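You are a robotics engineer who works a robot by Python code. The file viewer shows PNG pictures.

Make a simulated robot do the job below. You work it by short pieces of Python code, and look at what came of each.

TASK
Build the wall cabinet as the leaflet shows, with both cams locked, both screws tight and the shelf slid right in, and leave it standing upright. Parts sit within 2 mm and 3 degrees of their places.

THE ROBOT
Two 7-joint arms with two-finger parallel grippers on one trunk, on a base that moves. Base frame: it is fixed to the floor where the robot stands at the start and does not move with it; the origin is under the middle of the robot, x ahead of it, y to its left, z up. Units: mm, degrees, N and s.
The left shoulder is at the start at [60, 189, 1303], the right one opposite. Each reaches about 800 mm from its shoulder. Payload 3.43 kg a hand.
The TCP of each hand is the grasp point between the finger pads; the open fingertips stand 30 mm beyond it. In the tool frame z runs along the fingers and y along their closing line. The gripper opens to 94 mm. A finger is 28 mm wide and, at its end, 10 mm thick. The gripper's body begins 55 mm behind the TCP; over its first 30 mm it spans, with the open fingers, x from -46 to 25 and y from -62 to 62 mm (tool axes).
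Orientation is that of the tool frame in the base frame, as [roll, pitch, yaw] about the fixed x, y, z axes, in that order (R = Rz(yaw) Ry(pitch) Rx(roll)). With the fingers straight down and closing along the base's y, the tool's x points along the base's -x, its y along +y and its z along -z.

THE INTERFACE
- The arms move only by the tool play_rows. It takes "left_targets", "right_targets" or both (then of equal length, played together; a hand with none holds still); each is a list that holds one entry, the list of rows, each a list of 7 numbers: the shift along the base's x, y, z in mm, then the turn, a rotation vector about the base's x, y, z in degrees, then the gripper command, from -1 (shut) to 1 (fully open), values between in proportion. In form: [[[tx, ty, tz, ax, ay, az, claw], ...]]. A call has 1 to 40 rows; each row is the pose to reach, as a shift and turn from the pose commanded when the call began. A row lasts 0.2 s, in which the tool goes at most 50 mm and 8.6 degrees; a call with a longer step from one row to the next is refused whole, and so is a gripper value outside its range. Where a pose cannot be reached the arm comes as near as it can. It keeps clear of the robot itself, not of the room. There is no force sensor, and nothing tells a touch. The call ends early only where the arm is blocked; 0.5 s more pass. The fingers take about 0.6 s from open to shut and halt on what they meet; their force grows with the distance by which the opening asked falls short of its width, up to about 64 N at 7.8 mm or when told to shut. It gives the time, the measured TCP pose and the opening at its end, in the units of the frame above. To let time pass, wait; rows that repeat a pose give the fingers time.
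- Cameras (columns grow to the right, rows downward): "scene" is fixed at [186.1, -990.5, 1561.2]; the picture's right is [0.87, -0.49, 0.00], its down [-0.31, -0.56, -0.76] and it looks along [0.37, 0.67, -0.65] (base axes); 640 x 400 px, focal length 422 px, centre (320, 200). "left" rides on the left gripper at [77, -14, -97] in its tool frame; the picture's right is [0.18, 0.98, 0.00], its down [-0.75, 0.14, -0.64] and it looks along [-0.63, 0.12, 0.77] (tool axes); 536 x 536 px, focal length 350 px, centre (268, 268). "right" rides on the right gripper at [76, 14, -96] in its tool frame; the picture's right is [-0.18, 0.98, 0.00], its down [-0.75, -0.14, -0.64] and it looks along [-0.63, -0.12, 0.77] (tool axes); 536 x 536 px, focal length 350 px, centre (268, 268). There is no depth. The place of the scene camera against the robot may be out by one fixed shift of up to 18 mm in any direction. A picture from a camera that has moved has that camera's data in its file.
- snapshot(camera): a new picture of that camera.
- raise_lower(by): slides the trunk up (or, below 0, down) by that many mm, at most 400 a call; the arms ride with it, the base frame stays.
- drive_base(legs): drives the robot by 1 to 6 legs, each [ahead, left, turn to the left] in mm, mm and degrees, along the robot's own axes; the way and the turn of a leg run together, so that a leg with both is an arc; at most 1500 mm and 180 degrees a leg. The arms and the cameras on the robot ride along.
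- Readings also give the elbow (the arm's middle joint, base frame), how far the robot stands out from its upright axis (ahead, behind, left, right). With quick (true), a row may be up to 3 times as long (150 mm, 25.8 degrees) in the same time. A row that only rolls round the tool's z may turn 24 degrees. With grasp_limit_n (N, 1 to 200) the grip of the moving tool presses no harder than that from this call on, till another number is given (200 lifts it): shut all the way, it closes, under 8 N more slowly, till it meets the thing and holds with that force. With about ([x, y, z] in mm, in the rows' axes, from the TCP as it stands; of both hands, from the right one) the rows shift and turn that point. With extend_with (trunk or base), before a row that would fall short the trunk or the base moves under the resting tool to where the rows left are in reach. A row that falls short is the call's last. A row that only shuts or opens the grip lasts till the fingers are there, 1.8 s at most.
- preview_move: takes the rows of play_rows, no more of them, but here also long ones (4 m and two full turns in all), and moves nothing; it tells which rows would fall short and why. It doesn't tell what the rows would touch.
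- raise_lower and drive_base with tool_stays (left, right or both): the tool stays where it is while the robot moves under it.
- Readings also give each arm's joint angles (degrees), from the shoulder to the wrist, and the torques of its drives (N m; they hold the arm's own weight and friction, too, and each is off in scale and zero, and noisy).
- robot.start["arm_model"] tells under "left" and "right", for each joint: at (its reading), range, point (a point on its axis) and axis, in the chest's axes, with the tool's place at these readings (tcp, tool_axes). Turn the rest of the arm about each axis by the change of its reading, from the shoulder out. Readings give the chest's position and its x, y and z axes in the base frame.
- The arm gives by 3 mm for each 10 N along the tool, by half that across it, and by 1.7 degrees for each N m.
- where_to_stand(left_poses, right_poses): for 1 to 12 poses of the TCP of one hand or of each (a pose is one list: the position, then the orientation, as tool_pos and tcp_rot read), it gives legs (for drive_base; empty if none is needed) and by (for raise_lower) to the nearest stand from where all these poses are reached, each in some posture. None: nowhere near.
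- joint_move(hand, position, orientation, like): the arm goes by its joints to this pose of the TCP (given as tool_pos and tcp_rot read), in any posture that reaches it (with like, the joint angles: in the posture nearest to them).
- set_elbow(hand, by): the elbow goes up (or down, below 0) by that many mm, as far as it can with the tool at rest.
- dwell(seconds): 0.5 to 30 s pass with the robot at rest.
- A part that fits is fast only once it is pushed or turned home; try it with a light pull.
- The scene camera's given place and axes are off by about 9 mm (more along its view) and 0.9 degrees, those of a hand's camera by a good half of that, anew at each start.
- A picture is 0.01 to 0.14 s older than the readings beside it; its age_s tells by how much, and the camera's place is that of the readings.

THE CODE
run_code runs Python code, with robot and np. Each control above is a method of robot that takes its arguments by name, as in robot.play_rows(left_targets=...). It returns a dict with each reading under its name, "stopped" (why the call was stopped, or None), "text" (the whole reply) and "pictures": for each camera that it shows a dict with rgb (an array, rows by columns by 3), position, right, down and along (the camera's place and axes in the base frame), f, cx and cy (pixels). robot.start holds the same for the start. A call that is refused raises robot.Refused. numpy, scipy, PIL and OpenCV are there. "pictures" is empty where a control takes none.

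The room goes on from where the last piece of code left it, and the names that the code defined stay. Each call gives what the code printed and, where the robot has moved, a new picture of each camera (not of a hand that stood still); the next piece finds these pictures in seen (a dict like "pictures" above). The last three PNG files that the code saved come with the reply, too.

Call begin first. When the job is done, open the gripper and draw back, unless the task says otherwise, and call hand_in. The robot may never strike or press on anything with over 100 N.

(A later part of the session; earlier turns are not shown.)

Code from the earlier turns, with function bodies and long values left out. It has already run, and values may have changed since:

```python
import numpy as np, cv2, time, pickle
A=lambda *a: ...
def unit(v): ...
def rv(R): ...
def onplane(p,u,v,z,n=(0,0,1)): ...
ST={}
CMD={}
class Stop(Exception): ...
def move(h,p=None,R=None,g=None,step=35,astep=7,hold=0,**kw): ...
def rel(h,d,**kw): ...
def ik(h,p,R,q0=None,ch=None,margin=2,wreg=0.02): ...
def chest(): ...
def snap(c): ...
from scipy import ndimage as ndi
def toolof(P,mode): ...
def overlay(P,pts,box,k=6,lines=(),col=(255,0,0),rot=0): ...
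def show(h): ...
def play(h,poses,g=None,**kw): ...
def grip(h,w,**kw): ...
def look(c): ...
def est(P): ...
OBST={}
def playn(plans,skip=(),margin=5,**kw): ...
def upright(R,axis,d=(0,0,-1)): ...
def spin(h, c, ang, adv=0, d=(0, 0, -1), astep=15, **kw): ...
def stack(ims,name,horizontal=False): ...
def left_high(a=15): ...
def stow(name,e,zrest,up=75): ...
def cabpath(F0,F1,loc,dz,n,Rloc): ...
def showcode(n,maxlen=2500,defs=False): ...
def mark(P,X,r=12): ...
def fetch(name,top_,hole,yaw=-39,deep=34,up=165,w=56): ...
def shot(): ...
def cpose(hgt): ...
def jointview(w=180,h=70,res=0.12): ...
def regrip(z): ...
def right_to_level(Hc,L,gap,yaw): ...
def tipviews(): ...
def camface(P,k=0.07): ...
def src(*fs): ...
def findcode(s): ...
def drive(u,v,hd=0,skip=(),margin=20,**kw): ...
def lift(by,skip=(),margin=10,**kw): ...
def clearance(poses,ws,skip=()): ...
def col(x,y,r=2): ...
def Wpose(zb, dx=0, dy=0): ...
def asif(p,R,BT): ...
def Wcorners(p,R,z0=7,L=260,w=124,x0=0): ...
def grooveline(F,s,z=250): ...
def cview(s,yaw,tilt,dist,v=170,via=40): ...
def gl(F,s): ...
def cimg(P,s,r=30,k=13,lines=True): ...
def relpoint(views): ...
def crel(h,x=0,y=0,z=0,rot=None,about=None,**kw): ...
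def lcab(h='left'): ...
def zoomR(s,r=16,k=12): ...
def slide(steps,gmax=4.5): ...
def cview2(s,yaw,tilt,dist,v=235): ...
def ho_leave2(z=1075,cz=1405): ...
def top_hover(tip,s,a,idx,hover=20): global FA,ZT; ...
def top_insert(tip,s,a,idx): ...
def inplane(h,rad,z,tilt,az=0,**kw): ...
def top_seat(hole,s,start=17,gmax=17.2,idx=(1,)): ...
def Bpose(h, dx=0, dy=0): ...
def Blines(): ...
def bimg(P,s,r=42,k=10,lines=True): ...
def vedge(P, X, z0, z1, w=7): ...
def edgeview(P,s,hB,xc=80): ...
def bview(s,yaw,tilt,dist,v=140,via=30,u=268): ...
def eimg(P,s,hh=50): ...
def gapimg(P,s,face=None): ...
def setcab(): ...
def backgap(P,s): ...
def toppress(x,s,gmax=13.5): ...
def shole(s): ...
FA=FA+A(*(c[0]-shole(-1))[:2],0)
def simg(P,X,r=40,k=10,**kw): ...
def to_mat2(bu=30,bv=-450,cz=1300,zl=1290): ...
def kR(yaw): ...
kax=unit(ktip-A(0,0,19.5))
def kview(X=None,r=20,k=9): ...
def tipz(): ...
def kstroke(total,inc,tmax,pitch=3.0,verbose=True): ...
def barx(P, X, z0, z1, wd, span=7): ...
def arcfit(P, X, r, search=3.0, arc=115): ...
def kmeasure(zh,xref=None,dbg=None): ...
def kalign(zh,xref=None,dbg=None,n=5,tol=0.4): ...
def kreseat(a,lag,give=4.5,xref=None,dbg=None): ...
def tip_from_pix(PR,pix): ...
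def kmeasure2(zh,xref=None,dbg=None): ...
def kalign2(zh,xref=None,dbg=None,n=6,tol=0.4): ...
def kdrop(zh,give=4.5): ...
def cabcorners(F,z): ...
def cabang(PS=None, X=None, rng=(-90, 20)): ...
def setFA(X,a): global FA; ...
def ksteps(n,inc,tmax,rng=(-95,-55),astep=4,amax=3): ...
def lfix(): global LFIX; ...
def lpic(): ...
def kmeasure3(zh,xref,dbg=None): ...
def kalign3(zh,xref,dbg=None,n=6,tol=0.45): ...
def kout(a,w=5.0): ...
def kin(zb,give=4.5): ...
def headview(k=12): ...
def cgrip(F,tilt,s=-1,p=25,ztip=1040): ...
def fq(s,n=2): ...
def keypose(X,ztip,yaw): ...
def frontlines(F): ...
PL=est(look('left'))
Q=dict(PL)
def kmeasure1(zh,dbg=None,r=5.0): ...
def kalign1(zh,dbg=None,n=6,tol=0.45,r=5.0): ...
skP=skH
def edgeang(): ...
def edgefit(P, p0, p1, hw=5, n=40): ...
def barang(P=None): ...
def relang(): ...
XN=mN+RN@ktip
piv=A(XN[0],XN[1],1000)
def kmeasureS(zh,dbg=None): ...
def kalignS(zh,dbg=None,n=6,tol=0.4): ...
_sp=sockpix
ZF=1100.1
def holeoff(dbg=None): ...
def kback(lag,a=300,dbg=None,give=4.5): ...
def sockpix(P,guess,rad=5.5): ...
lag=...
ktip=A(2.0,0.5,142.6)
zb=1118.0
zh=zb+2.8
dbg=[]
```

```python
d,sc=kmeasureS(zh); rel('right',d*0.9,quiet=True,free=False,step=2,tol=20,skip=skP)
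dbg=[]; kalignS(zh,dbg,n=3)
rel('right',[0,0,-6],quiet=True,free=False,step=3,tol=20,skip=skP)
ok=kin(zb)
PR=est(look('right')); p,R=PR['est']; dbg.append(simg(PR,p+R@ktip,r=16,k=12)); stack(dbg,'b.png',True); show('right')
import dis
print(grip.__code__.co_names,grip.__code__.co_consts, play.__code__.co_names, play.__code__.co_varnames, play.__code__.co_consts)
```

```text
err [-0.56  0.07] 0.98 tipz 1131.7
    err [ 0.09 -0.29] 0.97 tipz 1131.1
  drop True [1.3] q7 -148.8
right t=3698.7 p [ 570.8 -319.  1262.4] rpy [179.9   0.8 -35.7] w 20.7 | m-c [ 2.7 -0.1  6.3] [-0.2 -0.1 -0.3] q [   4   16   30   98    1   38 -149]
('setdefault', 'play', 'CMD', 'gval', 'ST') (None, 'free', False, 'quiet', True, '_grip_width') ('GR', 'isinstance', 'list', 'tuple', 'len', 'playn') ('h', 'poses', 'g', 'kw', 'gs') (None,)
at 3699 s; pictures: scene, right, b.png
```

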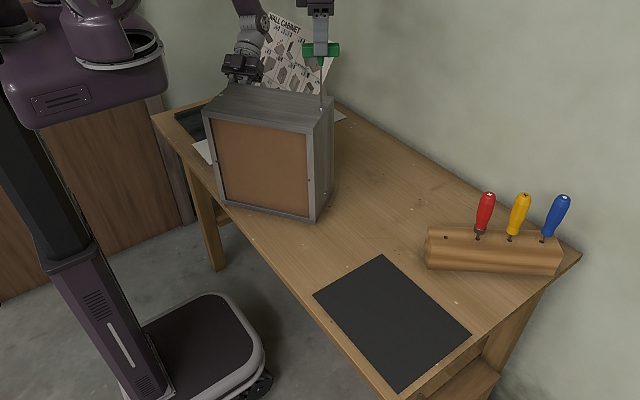

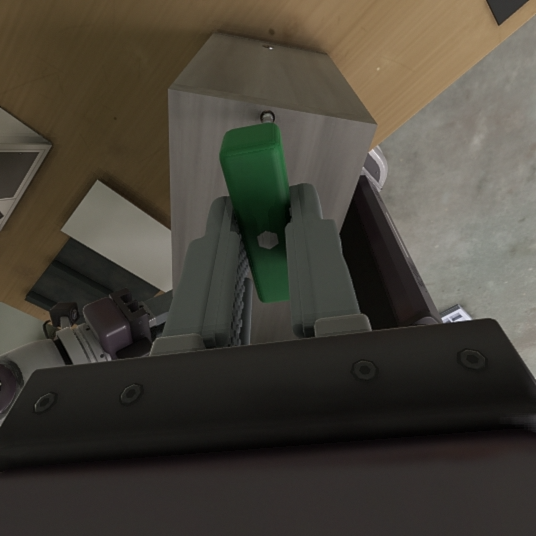

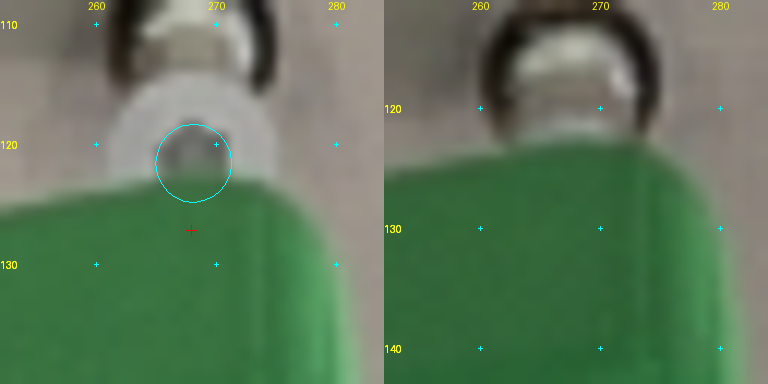

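```python
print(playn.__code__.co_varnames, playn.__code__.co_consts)
cc=CMD['right'][0]+CMD['right'][1]@ktip
for i in range(4):
    spin('right',cc,7,astep=4,skip=skP); m,Rm=toolof(snap('right'),'avg'); print('z %.1f'%(m+Rm@ktip)[2],'t7',ST['right_joint torques'][6],'lag %.1f'%rv(Rm@CMD['right'][1].T)[2],(m+Rm@ktip-cc).round(1))
```

```text
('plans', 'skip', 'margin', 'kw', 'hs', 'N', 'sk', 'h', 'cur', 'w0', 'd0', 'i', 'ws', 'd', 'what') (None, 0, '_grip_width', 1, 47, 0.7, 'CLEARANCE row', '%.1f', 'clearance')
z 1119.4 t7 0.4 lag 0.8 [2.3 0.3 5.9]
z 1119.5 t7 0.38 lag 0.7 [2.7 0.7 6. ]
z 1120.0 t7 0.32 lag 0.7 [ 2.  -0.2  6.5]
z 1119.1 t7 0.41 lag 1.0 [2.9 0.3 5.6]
at 3702 s; pictures: scene, right
```

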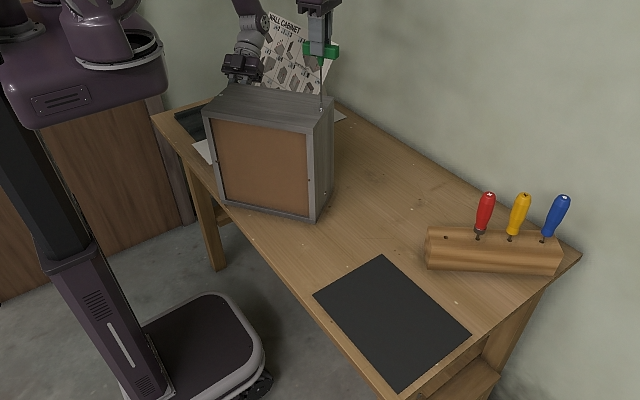

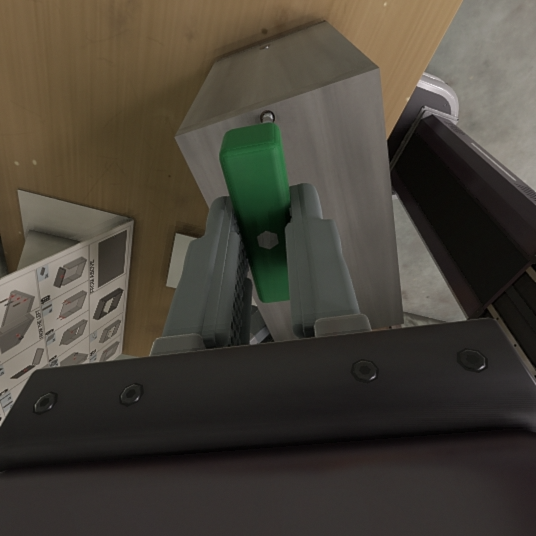

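```python
spin('right',cc,-2.5,astep=3,skip=skP); rel('right',[2.0,0.2,2.0],quiet=True,free=False,step=2,tol=20,skip=skP)
def hexpix():
    im=look('right')['rgb'].astype(float)[215:300,245:290]; s=(im[...,1]-0.5*(im[...,0]+im[...,2]))/(im.mean(2)+5); gm=s>0.2
    inner=ndi.binary_fill_holes(gm)&~gm; lab,n=ndi.label(inner)
    if n==0: return None
    i=np.argmax(ndi.sum(inner,lab,range(1,n+1)))+1; y,x=ndi.center_of_mass(lab==i); return (round(x+245.5,1),round(y+215.5,1))
z0=np.mean([toolof(snap('right'),'avg')[0][2] for i in range(3)]); print(hexpix(),z0)
r=robot.play_rows(right_targets=[[[0,0,0,0,0,0,-1]]*3],grasp_limit_n=10); print(r['right_grip_width'],r['stopped'],hexpix())
for i in range(6):
    rel('right',[0,0,-3],quiet=True,free=False,step=1.5,tol=25,skip=skP); m=toolof(snap('right'),'avg')[0]
    print('sunk %.1f'%(z0-m[2]),'give',(m-CMD['right'][0]).round(1),hexpix(),ST['right_grip_width'])
    if m[2]-CMD['right'][0][2]>14: break
```

```text
(np.float64(267.7), np.float64(240.0)) 1261.4253776548017
21.4 None (np.float64(267.6), np.float64(240.2))
sunk -0.6 give [2.5 1.4 6.9] (np.float64(267.5), np.float64(240.4)) 21.4
sunk 4.3 give [1.6 1.9 5. ] (np.float64(267.7), np.float64(247.6)) 21.7
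sunk 6.9 give [0.9 1.8 5.4] (np.float64(267.8), np.float64(251.4)) 21.8
sunk 9.9 give [1.2 1.7 5.4] (np.float64(267.7), np.float64(256.3)) 21.7
sunk 9.8 give [0.9 2.3 8.6] (np.float64(267.4), np.float64(256.5)) 21.7
sunk 9.5 give [ 1.8  2.6 11.8] (np.float64(267.2), np.float64(256.8)) 21.8
at 3708 s; pictures: scene, right
```

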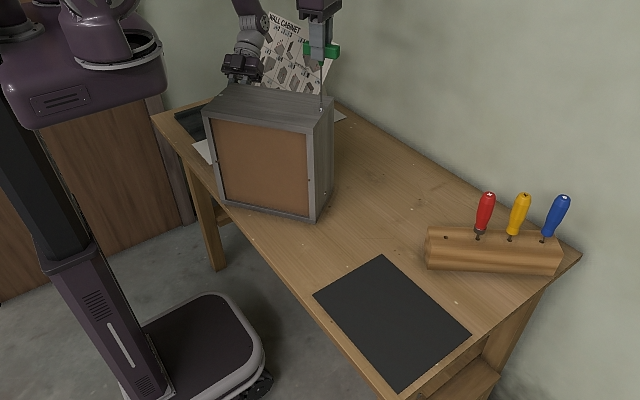

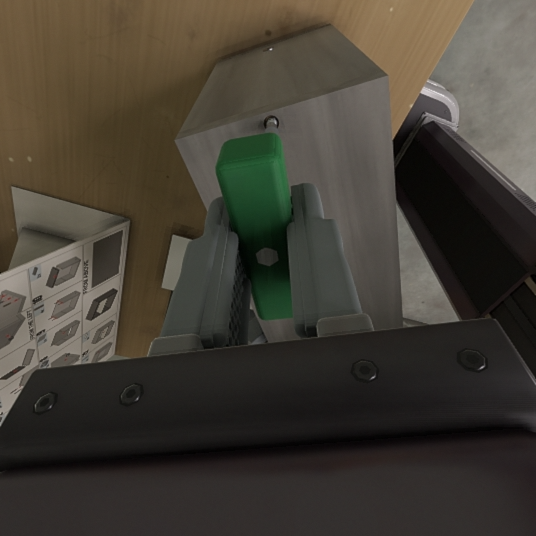

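```python
rel('right',[1.2,2.2,7.5],quiet=True,free=False,step=2,tol=25,skip=skP)
r=robot.play_rows(right_targets=[[[0,0,0,0,0,0,-1]]*4],grasp_limit_n=200); print(r['right_grip_width'],r['stopped'],hexpix())
rel('right',[0,0,0.01],quiet=True,free=False,step=2,tol=25,skip=skP)
zs=np.mean([toolof(snap('right'),'avg')[0][2] for i in range(4)]); print('sunk',z0-zs); show('right')
PR=est(look('right')); p,R=PR['est']; simg(PR,p+R@A(2,0,133),r=20,k=14).save('a.png')
```

```text
21.4 None (np.float64(267.1), np.float64(256.9))
sunk 11.038841147966195
right t=3710.3 p [ 572.5 -317.5 1250.4] rpy [179.9   0.7 -60.9] w 21.4 | m-c [ 1.2 -0.7  2.8] [-0.4 -0.1 -0. ] q [   4   17   30   97    1   36 -124]
at 3710 s; pictures: scene, a.png
```

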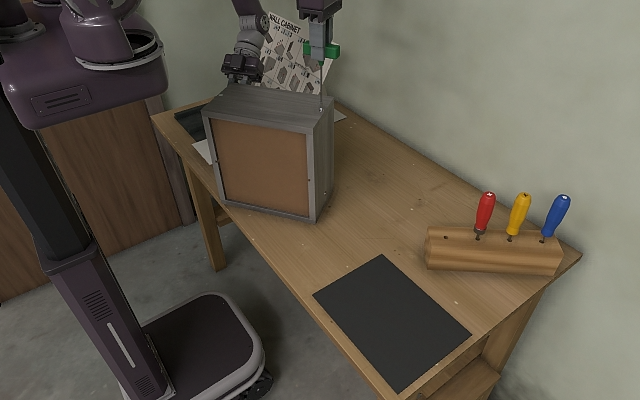

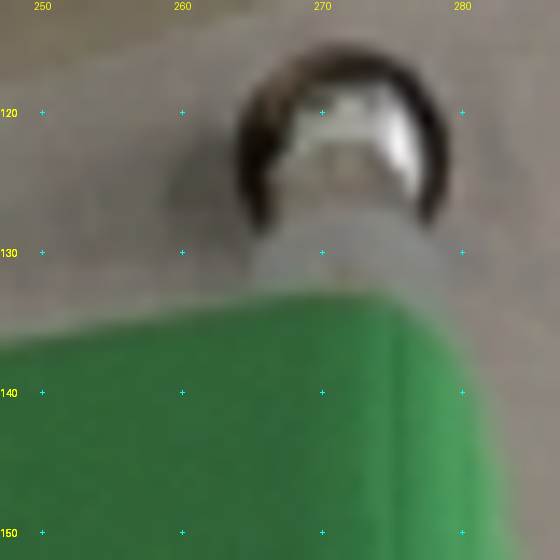

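```python
print('old kax',kax)
def toolray(pix,z):
    PR=est(look('right')); p,R=PR['est']; a=(onplane(PR,*pix,1000)-p)@R; b=(PR['position']-p)@R; return b+(a-b)*(z-b[2])/(a[2]-b[2])
for z in (6,10,14,18): print(z,toolray((267.1,256.9),z).round(1),'orig',toolray((267.5,250),z+4).round(1),'slid',toolray((267.7,240),z+11).round(1))
print(toolray((272,133),131.6), toolray((267,128.2),139.3))
```

```text
old kax [0.02 0.   1.  ]
6 [-1.8 -0.6  6. ] orig [-1.5 -0.4 10. ] slid [-1.7 -0.3 17. ]
10 [-4.9 -1.2 10. ] orig [-4.5 -0.9 14. ] slid [-4.5 -0.9 21. ]
14 [-7.9 -1.7 14. ] orig [-7.4 -1.5 18. ] slid [-7.3 -1.4 25. ]
18 [-11.   -2.3  18. ] orig [-10.4  -2.   22. ] slid [-10.1  -1.9  29. ]
[  1.54   3.01 131.6 ] [  2.64  -0.12 139.3 ]
at 3710 s; pictures: none, as the robot has not moved
```

```python
ktip=A(1.54,3.0,131.6); KPIX=(272,133.0); kax=unit(toolray((272,133),134.6)-toolray((267.1,256.9),3.8)); print(kax)
m,Rm=toolof(snap('right'),'avg'); cc=CMD['right'][0]+CMD['right'][1]@ktip; print((m+Rm@ktip-cc).round(1))
Rn=upright(CMD['right'][1],kax); move('right',cc+A(0,0,-1.5)-Rn@ktip,Rn,quiet=True,free=False,step=1.5,astep=0.6,tol=20,skip=skP); show('right')
a,log,lag=kstroke(275,27.5,1.3); print(hexpix())
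PR=est(look('right')); p,R=PR['est']; simg(PR,p+R@ktip,r=20,k=14).save('a.png')
```

```text
[0.   0.02 1.  ]
[ 1.8 -1.1  2.8]
right t=3711.2 p [ 569.7 -317.5 1250.9] rpy [-178.9   -0.2  -60.8] w 21.4 | m-c [ 2.1 -0.7  4.7] [-0.5  0.   0.1] q [   4   15   31   99    1   34 -124]
turned 275.0 t7 [0.38, 0.43, 0.42, 0.31, 0.45, 0.35, 0.39, 0.32, 0.5, 0.52] tip z 1117.2 give [ 3.2 -0.7  5. ] lag 0.8 q7 150.8 w 20.8
(np.float64(267.4), np.float64(257.0))
at 3723 s; pictures: scene, right, a.png
```

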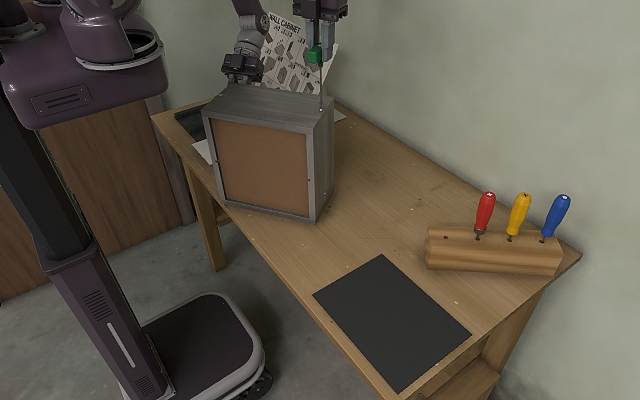

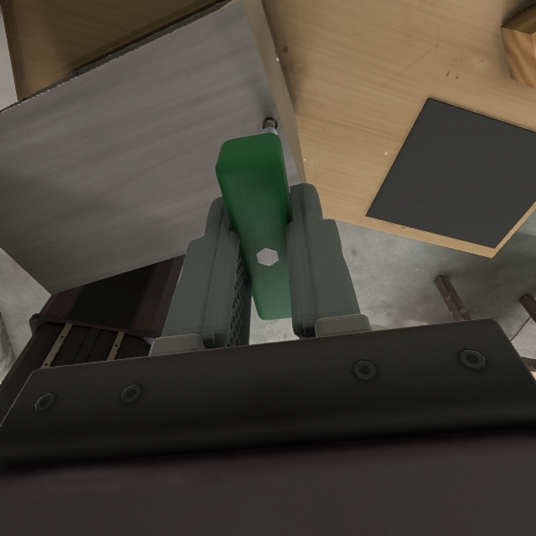

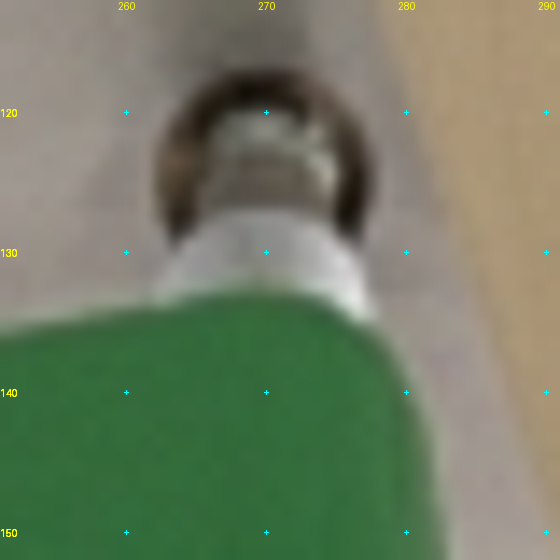

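```python
KPIX=(269.9,133.2); ktip=toolray(KPIX,131.6); kax=unit(toolray(KPIX,134.6)-toolray((267.4,257),3.8)); print(ktip,kax)
def _sp(P,guess,rad=4.5):
    im=P['rgb'].astype(float); g=ndi.gaussian_filter(im.mean(2),0.5); green=(im[...,1]-0.5*(im[...,0]+im[...,2]))>10; green=ndi.binary_dilation(green,iterations=1)
    yy,xx=np.mgrid[105:148,248:292]; G=g[105:148,248:292]; ok=~green[105:148,248:292]; best=(-9,0,0)
    for y in np.arange(guess[1]-rad,guess[1]+rad,0.15):
        for x in np.arange(guess[0]-rad,guess[0]+rad,0.15):
            r=np.hypot(xx-x,yy-y); m=(r<6)&ok
            if ((r<3.1)&ok).sum()<7: continue
            T=np.clip((r[m]-3.2)/1.3+0.5,0,1); v=G[m]; s=np.corrcoef(T,v)[0,1]
            if s>best[0]: best=(s,x,y)
    return best
def kback(lag,T,a=300,dbg=None,give=4.5):
    h0=hexpix(); cc=CMD['right'][0]+CMD['right'][1]@ktip; w=min(max(lag,0),6)+1.4*T+2.3; spin('right',cc,-w,astep=4,skip=skP)
    m,Rm=toolof(snap('right'),'avg'); t=m+Rm@ktip; zb=(t[2]+tipz())/2; off=(t-cc)*A(1,1,0)*0.7; zh=zb+2.8; t7=ST['right_joint torques'][6]
    rel('right',off+A(0,0,zb-1-cc[2]),quiet=True,free=False,step=3,tol=20,skip=skP); cc=CMD['right'][0]+CMD['right'][1]@ktip
    rel('right',A(0,0,zh+7.5-cc[2]),quiet=True,free=False,step=3,tol=20,skip=skP); cc=CMD['right'][0]+CMD['right'][1]@ktip
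    h1=hexpix(); print('  floor %.1f'%zb,'proud %.1f'%(zh-ZF),'t7 unwound',t7,'lifted %.1f'%(tipz()-zh),'slid px %.1f'%(h0[1]-h1[1]))
    if h0[1]-h1[1]>1.5 or tipz()-zh<4: raise Stop('key stuck')
    spin('right',cc,-a,astep=8.4,skip=skP)
    for tr in range(3):
        d,sc=kmeasureS(zh,dbg); print('    first',d[:2].round(1),sc)
        if sc<0.7: raise Stop('odd measure')
        cc=CMD['right'][0]+CMD['right'][1]@ktip
        rel('right',d*0.8+A(0,0,zh+5.5-cc[2]),quiet=True,free=False,step=2,tol=20,skip=skP)
        kalignS(zh,dbg)
        if kin(zb,give): return w
        rel('right',[0,0,12.3],quiet=True,free=False,step=3,tol=20,skip=skP)
    return False
def cycles(n,dbg):
    global lag,log
    for i in range(n):
        w=kback(lag,np.mean(log[-3:]),dbg=dbg)
        if not w: break
        tot=300+min(w,152-(ST['right_joint angles'][6]+300)); a,log,lag=kstroke(tot,tot/10,1.3); print('cab',cabang(rng=(-65,-45),X=XN))
dbg=[]
try: cycles(2,dbg)
finally:
    if dbg: stack(dbg,'b.png',True)
```

```text
[  1.65   1.64 131.6 ] [0.01 0.01 1.  ]
  floor 1117.7 proud 20.4 t7 unwound -0.06 lifted 7.2 slid px 0.0
    first [-0.8 -2.8] 0.95
    err [-0.08 -0.77] 0.94 tipz 1125.9
    err [ 0.24 -0.27] 0.93 tipz 1125.7
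  drop True [0.1] q7 -154.1
turned 303.6829639234032 t7 [0.51, 0.43, 0.36, 0.46, 0.45, 0.5, 0.51, 0.56, 0.57, 0.51] tip z 1115.1 give [1.6 2.8 4.5] lag 1.1 q7 148.3 w 20.8
cab -54.5
  floor 1114.5 proud 17.2 t7 unwound 0.01 lifted 7.2 slid px -0.4
    first [-2.1 -2.3] 0.96
    err [-0.5  -0.52] 0.94 tipz 1121.1
    err [0.12 0.92] 0.83 tipz 1121.7
    err [ 0.31 -0.19] 0.88 tipz 1121.8
  drop False [4.0, 3.8, 3.8, 3.3] q7 -155.9
    first [ 0.3 -0.5] 0.97
    err [ 0.34 -0.74] 0.94 tipz 1120.9
    err [ 0.52 -0.24] 0.92 tipz 1120.9
    err [ 0.52 -0.24] 0.92 tipz 1120.9
    err [-1.04  0.35] 0.76 tipz 1121.3
    err [-0.61  0.1 ] 0.8 tipz 1121.0
    err [-0.33  0.12] 0.81 tipz 1121.0
  drop True [0.4] q7 -155.1
turned 304.1203842121309 t7 [0.4, 0.54, 0.54, 0.54, 0.45, 0.49, 0.63, 0.49, 0.58, 0.57] tip z 1111.9 give [2.5 3.5 4.5] lag 1.2 q7 147.9 w 20.8
cab -54.5
at 3786 s; pictures: scene, right, b.png
```

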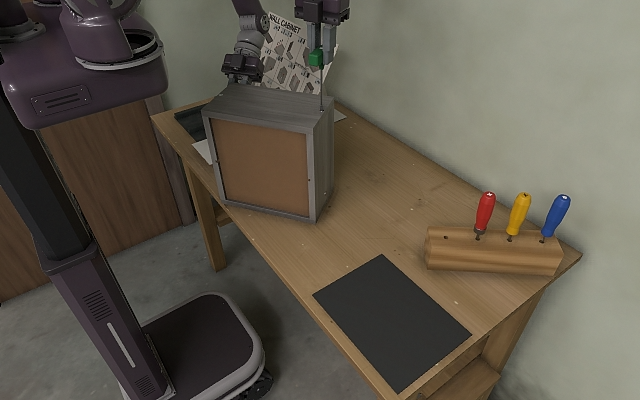

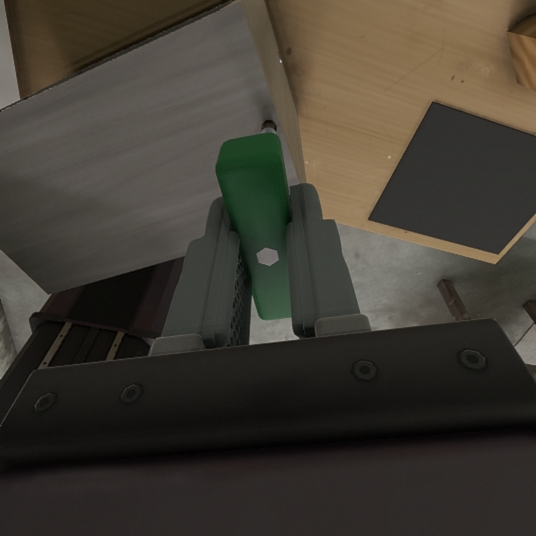

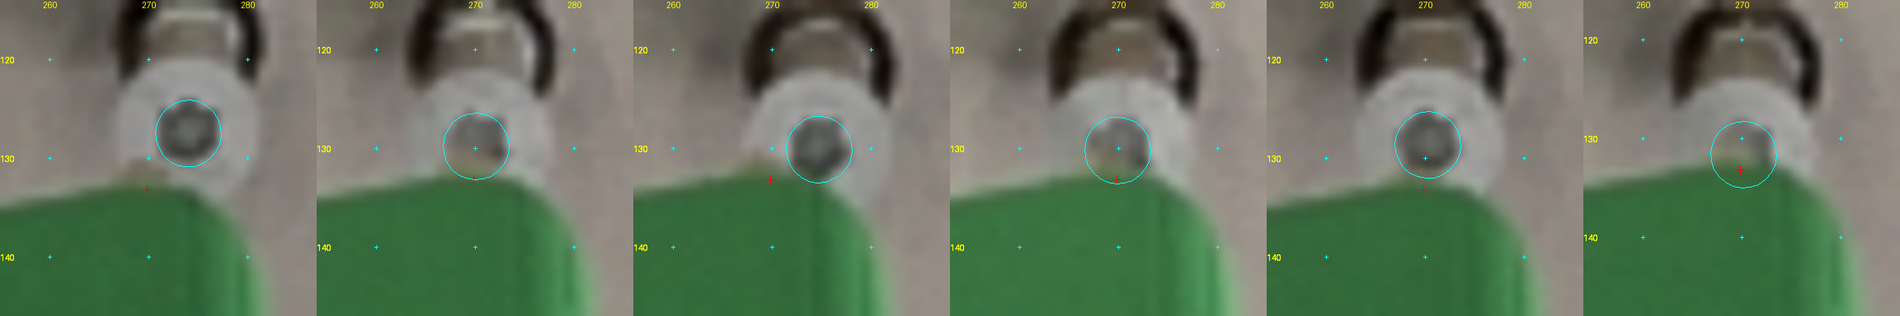

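```python
KPIX=(269.2,133.1); ktip=toolray(KPIX,131.6)
dbg=[]
try: cycles(4,dbg)
finally:
    if dbg: stack(dbg[-8:],'b.png',True)
```

```text
floor 1112.3 proud 15.0 t7 unwound 0.01 lifted 5.6 slid px -0.4
    first [-1.4 -0.9] 0.98
    err [-0.9   0.36] 0.75 tipz 1119.0
    err [-0.48 -0.94] 0.92 tipz 1118.7
    err [0.42 0.24] 0.81 tipz 1118.6
    err [0.35 0.3 ] 0.82 tipz 1118.6
    err [-0.32 -0.16] 0.92 tipz 1119.7
  drop True [0.1] q7 -154.8
turned 304.3059105379408 t7 [0.56, 0.6, 0.7, 0.55, 0.66, 0.65, 0.66, 0.58, 0.59, 0.56] tip z 1110.4 give [2.8 1.9 5.1] lag 1.3 q7 147.4 w 21.0
cab -54.5
  floor 1110.4 proud 13.1 t7 unwound -0.03 lifted 5.7 slid px -1.0
    first [-0.5 -2.1] 0.96
    err [-0.8  -0.13] 0.85 tipz 1117.0
    err [-0.63 -0.67] 0.94 tipz 1117.3
    err [0.21 0.29] 0.83 tipz 1117.1
  drop True [-0.3] q7 -154.8
turned 304.3842743729031 t7 [0.64, 0.66, 0.65, 0.73, 0.71, 0.61, 0.71, 0.59, 0.58, 0.75] tip z 1107.4 give [2.3 2.7 4. ] lag 1.5 q7 147.7 w 21.0
cab -54.5
  floor 1108.5 proud 11.2 t7 unwound 0.0 lifted 5.3 slid px -1.1
    first [-1.2 -0.9] 0.98
    err [-0.91 -0.56] 0.92 tipz 1114.6
    err [0.42 0.24] 0.86 tipz 1114.9
    err [-0.04 -0.14] 0.89 tipz 1114.7
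  drop True [-0.7] q7 -156.0
turned 304.68122640698897 t7 [0.77, 0.75, 0.77, 0.8, 0.85, 0.68, 0.64, 0.79, 0.88, 0.82] tip z 1105.2 give [2.8 1.6 3.7] lag 2.0 q7 146.7 w 21.0
cab -54.5
  floor 1105.0 proud 7.7 t7 unwound -0.04 lifted 4.4 slid px -0.1
    first [-1.4 -2.2] 0.97
    err [-0.75 -0.83] 0.82 tipz 1109.9
    err [-0.34  0.25] 0.72 tipz 1110.8
    err [0.43 0.11] 0.84 tipz 1111.3
    err [0.43 0.11] 0.83 tipz 1111.3
    err [0.43 0.11] 0.83 tipz 1111.3
    err [-0.8  -0.14] 0.75 tipz 1110.7
  drop True [-0.4] q7 -156.0
turned 305.441810101486 t7 [0.82, 0.83, 0.58, 0.84, 0.84, 0.83, 0.89, 0.87, 0.87, 0.92] tip z 1102.7 give [1.8 3.  4.7] lag 2.0 q7 146.6 w 21.0
cab -54.5
at 3900 s; pictures: scene, right, b.png
```

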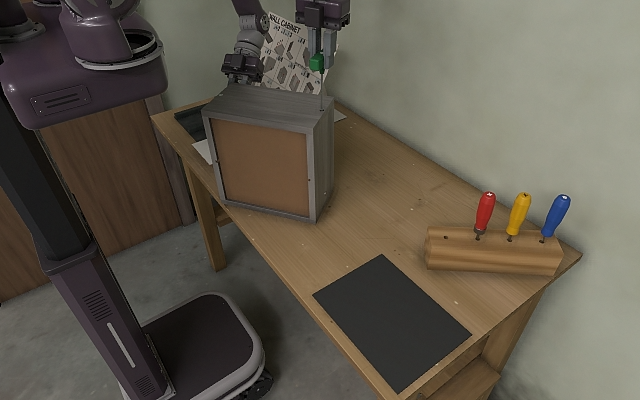

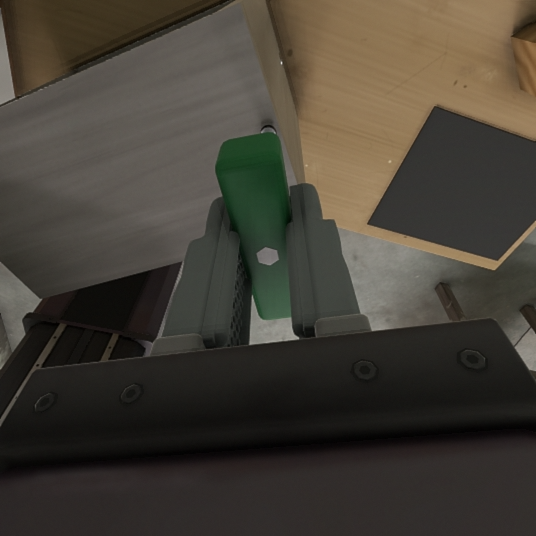

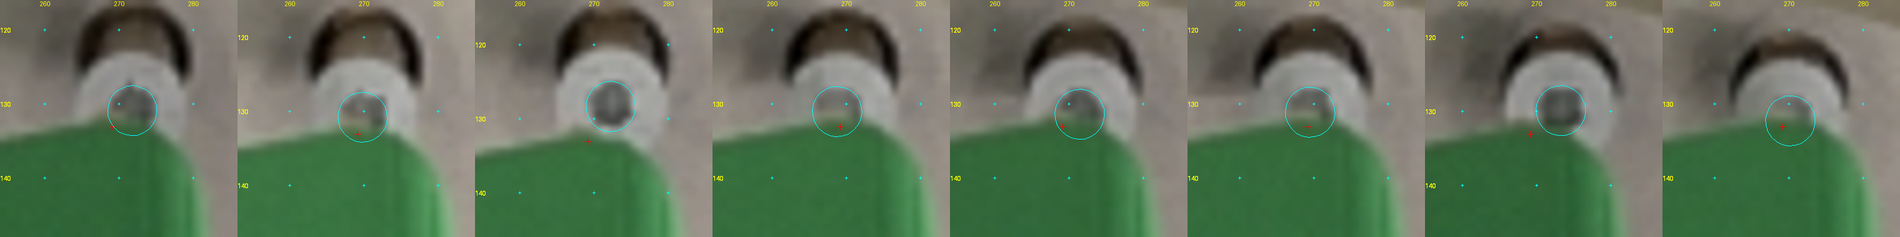

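```python
dbg=[]
try:
    cycles(1,dbg)
    w=kback(lag,np.mean(log[-3:]),dbg=dbg)
finally:
    if dbg: stack(dbg[-8:],'b.png',True)
```

```text
floor 1101.6 proud 4.3 t7 unwound 0.04 lifted 4.8 slid px -0.5
    first [-1.6 -0.9] 0.89
    err [-0.02 -0.28] 0.35 tipz 1106.6
  drop True [1.1] q7 -155.9
turned 305.5895082093145 t7 [0.71, 0.72, 0.89, 0.89, 1.02, 0.93, 0.97, 0.91, 0.96, 1.0] tip z 1100.6 give [3.4 1.2 6.1] lag 2.1 q7 147.7 w 21.0
cab -54.5
  floor 1100.8 proud 3.5 t7 unwound -0.04 lifted 4.9 slid px -0.9
    first [-0.4 -1.9] 0.98
    err [4.32 1.02] 0.61 tipz 1104.7
Traceback (most recent call last):
  File "code386", line 4, in <module>
    w=kback(lag,np.mean(log[-3:]),dbg=dbg)
  File "code384", line 25, in kback
    kalignS(zh,dbg)
    ~~~~~~~^^^^^^^^
  File "code371", line 21, in kalignS
    if sc<0.7: stack(dd,'b.png'); raise Stop('odd measure')
                                  ^^^^^^^^^^^^^^^^^^^^^^^^^
Stop: odd measure
at 3939 s; pictures: scene, right, b.png
```

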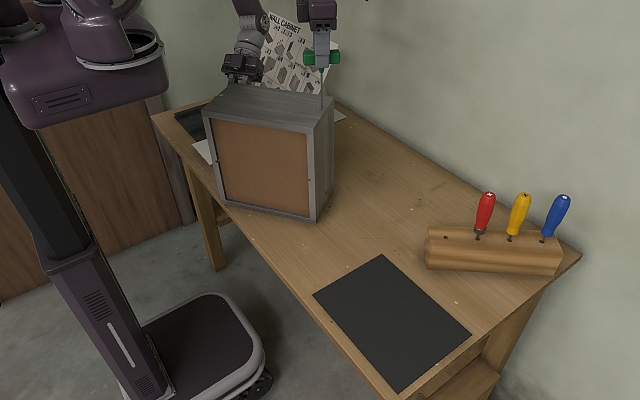

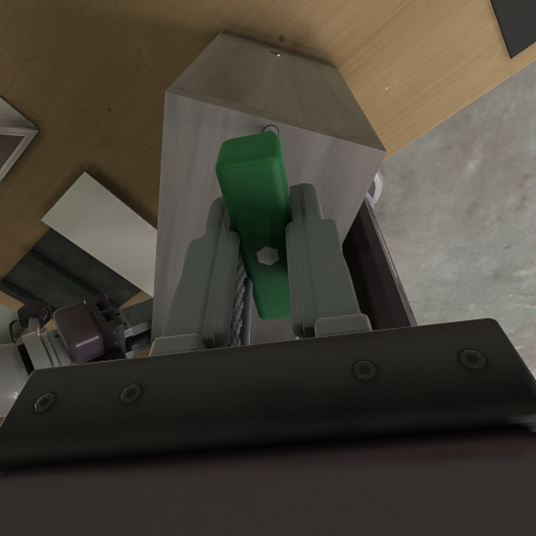

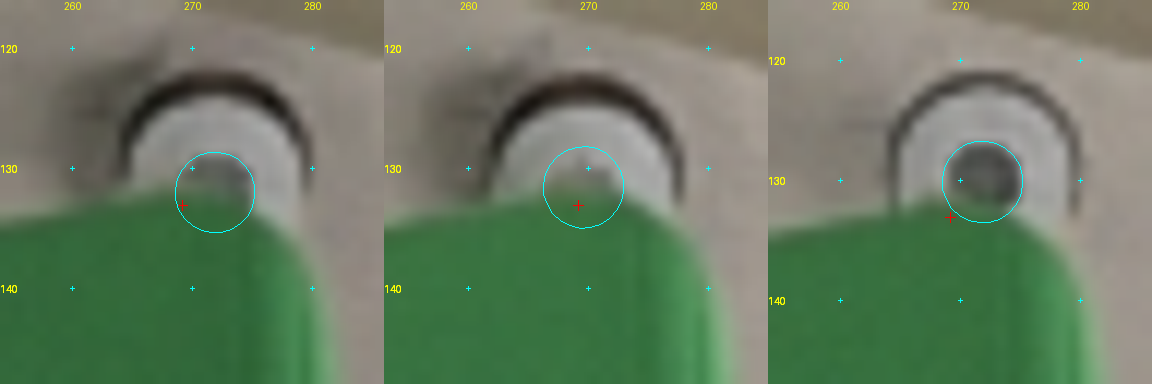

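```python
rel('right',[0,0,2.5],quiet=True,free=False,step=2,tol=20,skip=skP)
dbg=[]; kalign1(1102.5,dbg); ok=kin(1099.8)
stack(dbg,'b.png',True)
PIV=XN[:2]
if ok: out=ksteps(10,15,1.25,rng=(-65,-45),astep=5)
```

```text
err [-0.84 -0.16] 2.7 tipz 1108.8
    err [0.41 0.44] 2.6 tipz 1108.7
    err [-1.13  0.11] 2.6 tipz 1107.5
    err [ 0.08 -0.21] 2.6 tipz 1106.3
  drop True [0.6] q7 -155.8
0 z 1100.2 t7 1.0 q7 -143.1 lag 2.3 cab -54.5 w 21.0
1 z 1100.2 t7 0.89 q7 -127.0 lag 1.9 cab -54.5 w 21.0
2 z 1100.3 t7 1.0 q7 -111.2 lag 1.9 cab -54.5 w 21.0
3 z 1099.8 t7 1.03 q7 -96.3 lag 2.1 cab -54.5 w 21.0
4 z 1099.9 t7 0.89 q7 -79.7 lag 2.0 cab -54.5 w 21.0
5 z 1098.9 t7 0.9 q7 -64.2 lag 1.8 cab -54.5 w 21.0
6 z 1100.0 t7 0.95 q7 -47.6 lag 2.1 cab -54.5 w 21.0
7 z 1099.7 t7 0.76 q7 -32.2 lag 1.7 cab -54.5 w 21.0
8 z 1099.5 t7 1.03 q7 -17.4 lag 2.0 cab -54.5 w 21.0
9 z 1099.1 t7 1.06 q7 -2.6 lag 2.1 cab -54.5 w 21.0
at 3953 s; pictures: scene, right, b.png
```

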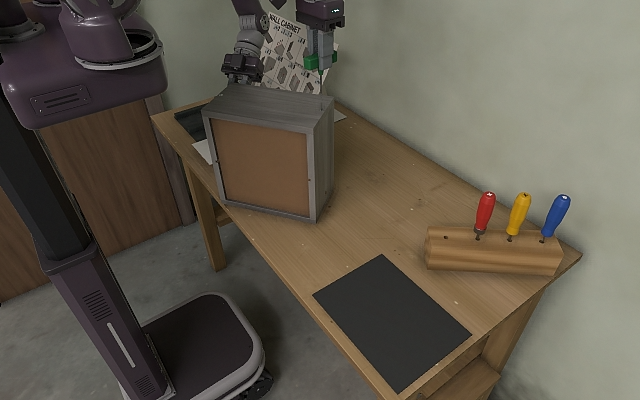

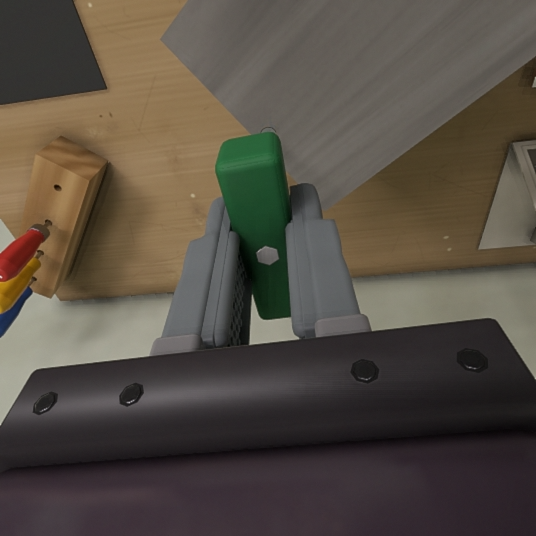

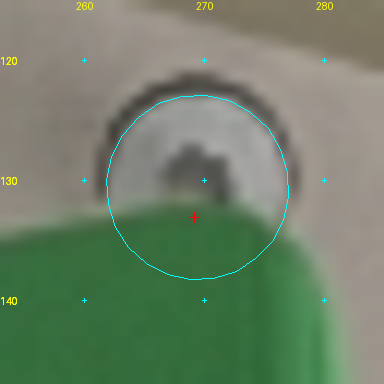

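```python
out=ksteps(28,5,1.9,rng=(-65,-45),astep=2.5,amax=4); show('left'); show('right')
```

```text
0 z 1098.7 t7 1.15 q7 2.3 lag 2.4 cab -54.5 w 21.0
1 z 1098.6 t7 1.32 q7 7.0 lag 2.8 cab -54.5 w 21.0
2 z 1099.4 t7 1.53 q7 11.7 lag 3.2 cab -54.5 w 21.2
3 z 1098.8 t7 1.74 q7 16.1 lag 3.7 cab -54.5 w 21.1
4 z 1098.8 t7 2.14 q7 19.7 lag 4.6 cab -54.5 w 21.2
left t=3957.3 p [ 478.6  -73.2 1060.9] rpy [-179.1   48.1   37.5] w 19.7 | m-c [-1.4  0.2  0.8] [ 0.4  0.4 -0.7] q [ -10   61   34   68 -142  -60   14]
right t=3957.3 p [ 573.2 -315.5 1229.9] rpy [-178.6   -0.3  159.4] w 21.2 | m-c [1.  2.7 4.5] [0.2 0.5 4.6] q [ 3 19 32 96 -2 34 20]
at 3957 s; pictures: scene, right
```

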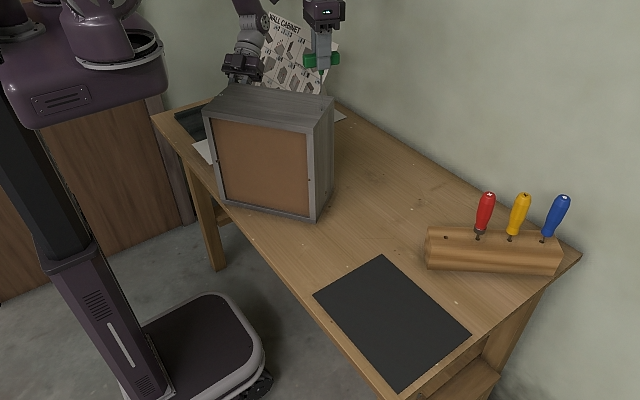

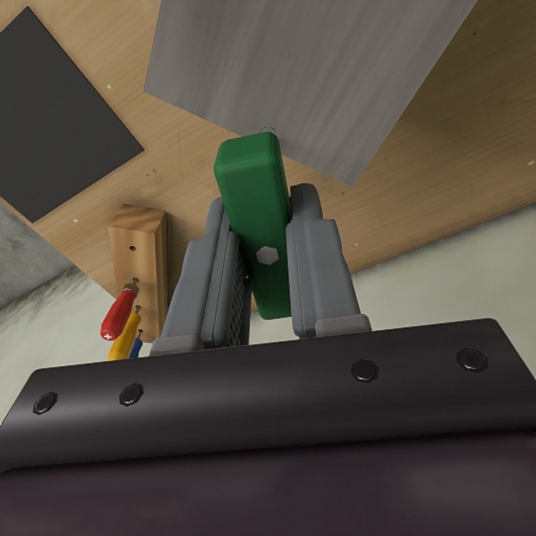

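```python
print([snap('right') and ST['right_joint torques'][6] for i in range(3)])
out=ksteps(2,2,2.3,rng=(-65,-45),astep=1,amax=4); print(barang())
```

```text
[2.14, 2.14, 2.14]
0 z 1099.5 t7 2.21 q7 21.9 lag 4.8 cab -54.5 w 21.2
1 z 1098.4 t7 2.19 q7 23.9 lag 4.7 cab -54.5 w 21.6
1.76
at 3959 s; pictures: scene, right
```

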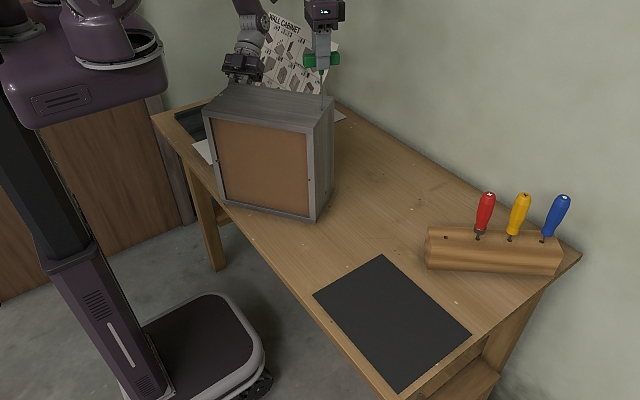

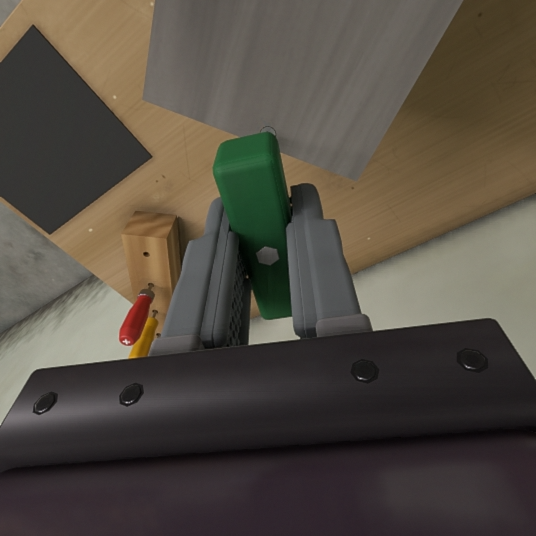

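```python
cc=CMD['right'][0]+CMD['right'][1]@ktip
for i in range(7):
    spin('right',cc,-3 if i<2 else -1.5,astep=1.5,skip=skP); t=ST['right_joint torques'][6]; print(t,ST['right_grip_width'])
    if t<0.06: break
m,Rm=toolof(snap('right'),'avg'); t=m+Rm@ktip; XF=t.copy(); h0=hexpix()
rel('right',(t-cc)*A(.7,.7,0)+A(0,0,t[2]-1-cc[2]),quiet=True,free=False,step=3,tol=20,skip=skP)
rel('right',[0,0,11],quiet=True,free=False,step=3,tol=20,skip=skP); print(h0,hexpix(),tipz())
rel('right',[0,0,25],quiet=True,skip=skP,step=10)
PR=est(look('right')); simg(PR,A(XF[0],XF[1],1098),r=22,k=14).save('a.png')
for th in (-55,-40,-20,0,5):
    F=A(XN[0]+127*np.cos(np.radians(th)),XN[1]+127*np.sin(np.radians(th)),th-90); p,R=cgrip(F,48); r=ik('left',p,R,A(ST['left_joint angles']),chest()); print(th,np.round(r[0]),round(r[1],2))
```

```text
1.09 20.9
0.21 20.9
-0.01 21.2
(np.float64(267.7), np.float64(255.5)) (np.float64(267.6), np.float64(255.5)) 1105.073788920041
-55 [ -10.   62.   33.   68. -143.  -61.   14.] 0.0
-40 [  -4.   56.   40.   75. -132.  -54.    9.] 0.0
-20 [   2.   47.   53.   82. -111.  -48.   -1.] 0.01
0 [  6.  38.  68.  86. -86. -48. -15.] 0.01
5 [  7.  37.  71.  87. -79. -49. -19.] 0.01
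at 3964 s; pictures: scene, right, a.png
```

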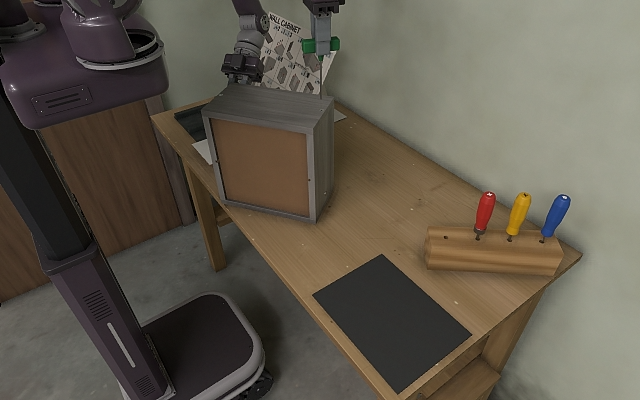

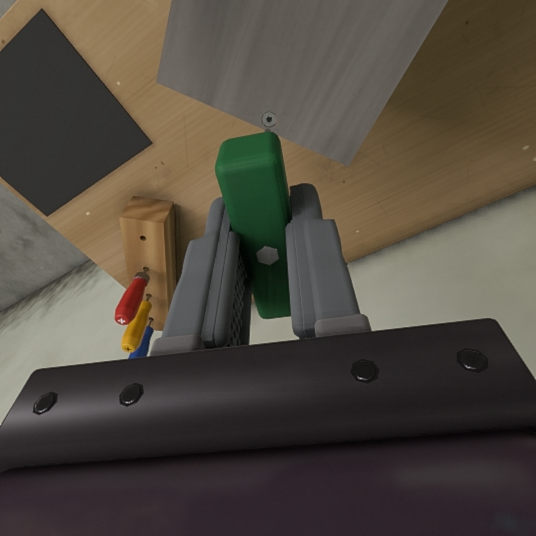

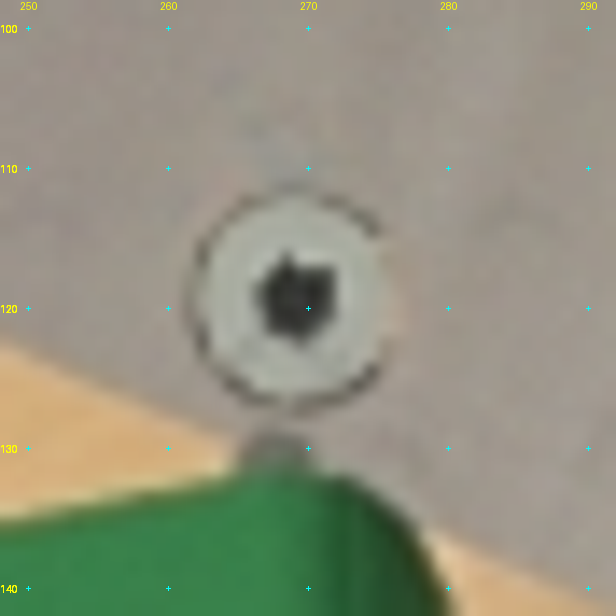

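```python
rel('right',[-60,-20,30],quiet=True,skip=skP,step=20)
skC=skP+['A','side','side2','back','top']
for i in range(4):
    spin('left',piv,13.5,d=(0,0,1),astep=2.25,skip=skC); th=cabang(rng=(-55+13.5*i,-30+13.5*i),X=XN); print(th,ST['left_grip_width']); show('left')
    if abs(th-(-54.5+13.5*(i+1)))>6: break
```

```text
-41.0 19.7
left t=3967.5 p [ 469.4  -61.1 1061.9] rpy [-178.9   47.9   51.2] w 19.7 | m-c [-0.9  0.2  1.8] [ 0.5  0.5 -0.6] q [  -5   56   39   75 -132  -54   11]
-25.5 19.7
left t=3969.1 p [ 457.9  -52.  1061.6] rpy [-179.3   47.9   64.4] w 19.7 | m-c [-0.3 -0.2  1.5] [ 0.3  0.4 -0.6] q [   0   50   46   81 -118  -49    4]
-3.5 19.7
left t=3970.5 p [ 444.4  -43.7 1061.2] rpy [-179.7   48.2   77.9] w 19.7 | m-c [0.4 1.7 1.1] [-0.2  0.2 -0.3] q [   4   45   54   85 -103  -47   -6]
at 3971 s; pictures: scene, right, left
```

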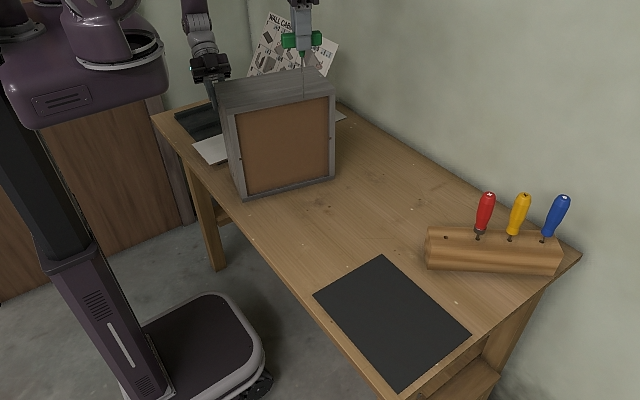

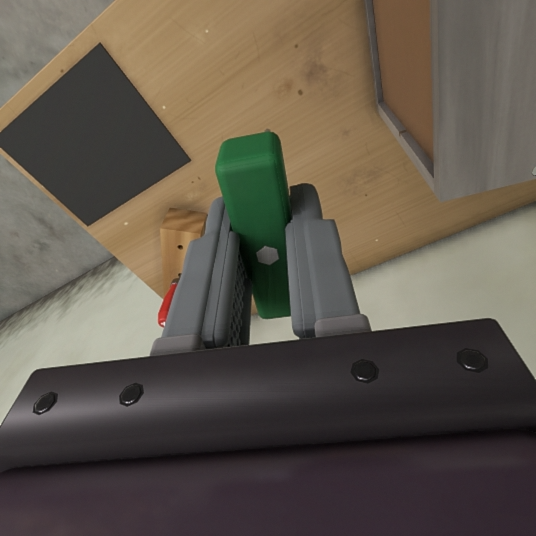

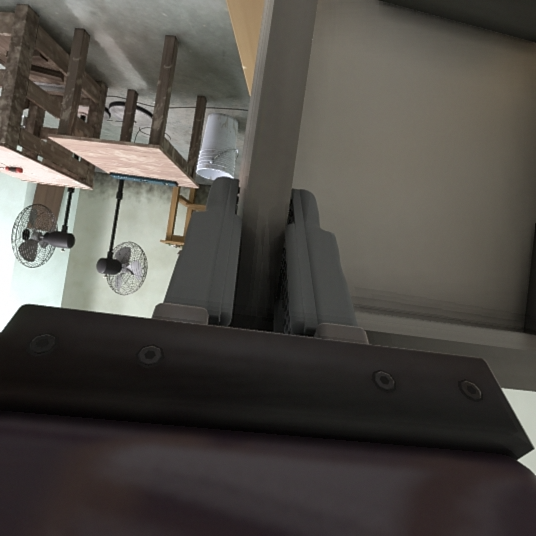

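```python
spin('left',piv,12.5,d=(0,0,1),astep=2.25,skip=skC); show('left')
grip('left',50)
setFA(XN,0.0)
rel('left',-CMD['left'][1][:,2]*70+A(0,15,0),skip=skC,step=12,free=False)
PL=est(look('left')); Q=dict(PL); Q['rgb']=np.clip(PL['rgb']*1.6,0,255).astype(np.uint8)
overlay(Q,[],(180,0,536,300),k=3.5,lines=frontlines(FA)).save('a.png')
```

```text
left t=3972.4 p [ 431.2  -42.4 1062.9] rpy [-179.6   48.1   90.1] w 19.7 | m-c [1.2 0.1 2.8] [-0.1  0.3 -0.7] q [  6  40  63  88 -87 -48 -15]
CLEARANCE row 0 -3.6 left finger - side2
Traceback (most recent call last):
  File "code392", line 2, in <module>
    grip('left',50)
    ~~~~^^^^^^^^^^^
Stop: clearance
at 3972 s; pictures: scene, left
```

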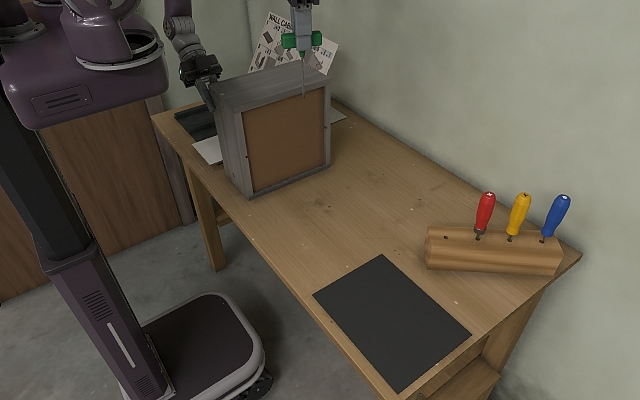

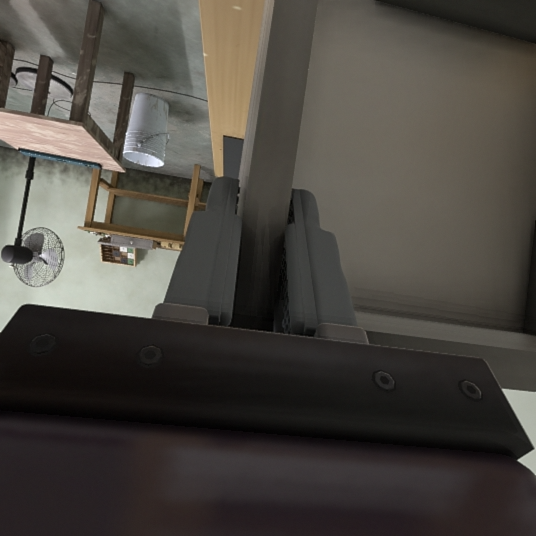

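```python
setFA(A(430,-111),-0.5); OBST.pop('scr2',None)
grip('left',50,skip=skC)
rel('left',-CMD['left'][1][:,2]*70+A(0,15,0),skip=skC,step=12,free=False)
PL=est(look('left')); Q=dict(PL); Q['rgb']=np.clip(PL['rgb']*1.6,0,255).astype(np.uint8)
overlay(Q,[],(180,0,536,300),k=3.5,lines=frontlines(FA)).save('a.png')
```

```text
left t=3975.4 p [ 427.4   24.9 1107.8] rpy [-180.    47.7   90.4] w 49.8 | m-c [-2.2  0.4  0.9] [ 0.3  0.  -0.1] q [  22   34   56   98 -104  -45  -11]
at 3975 s; pictures: scene, left, a.png
```

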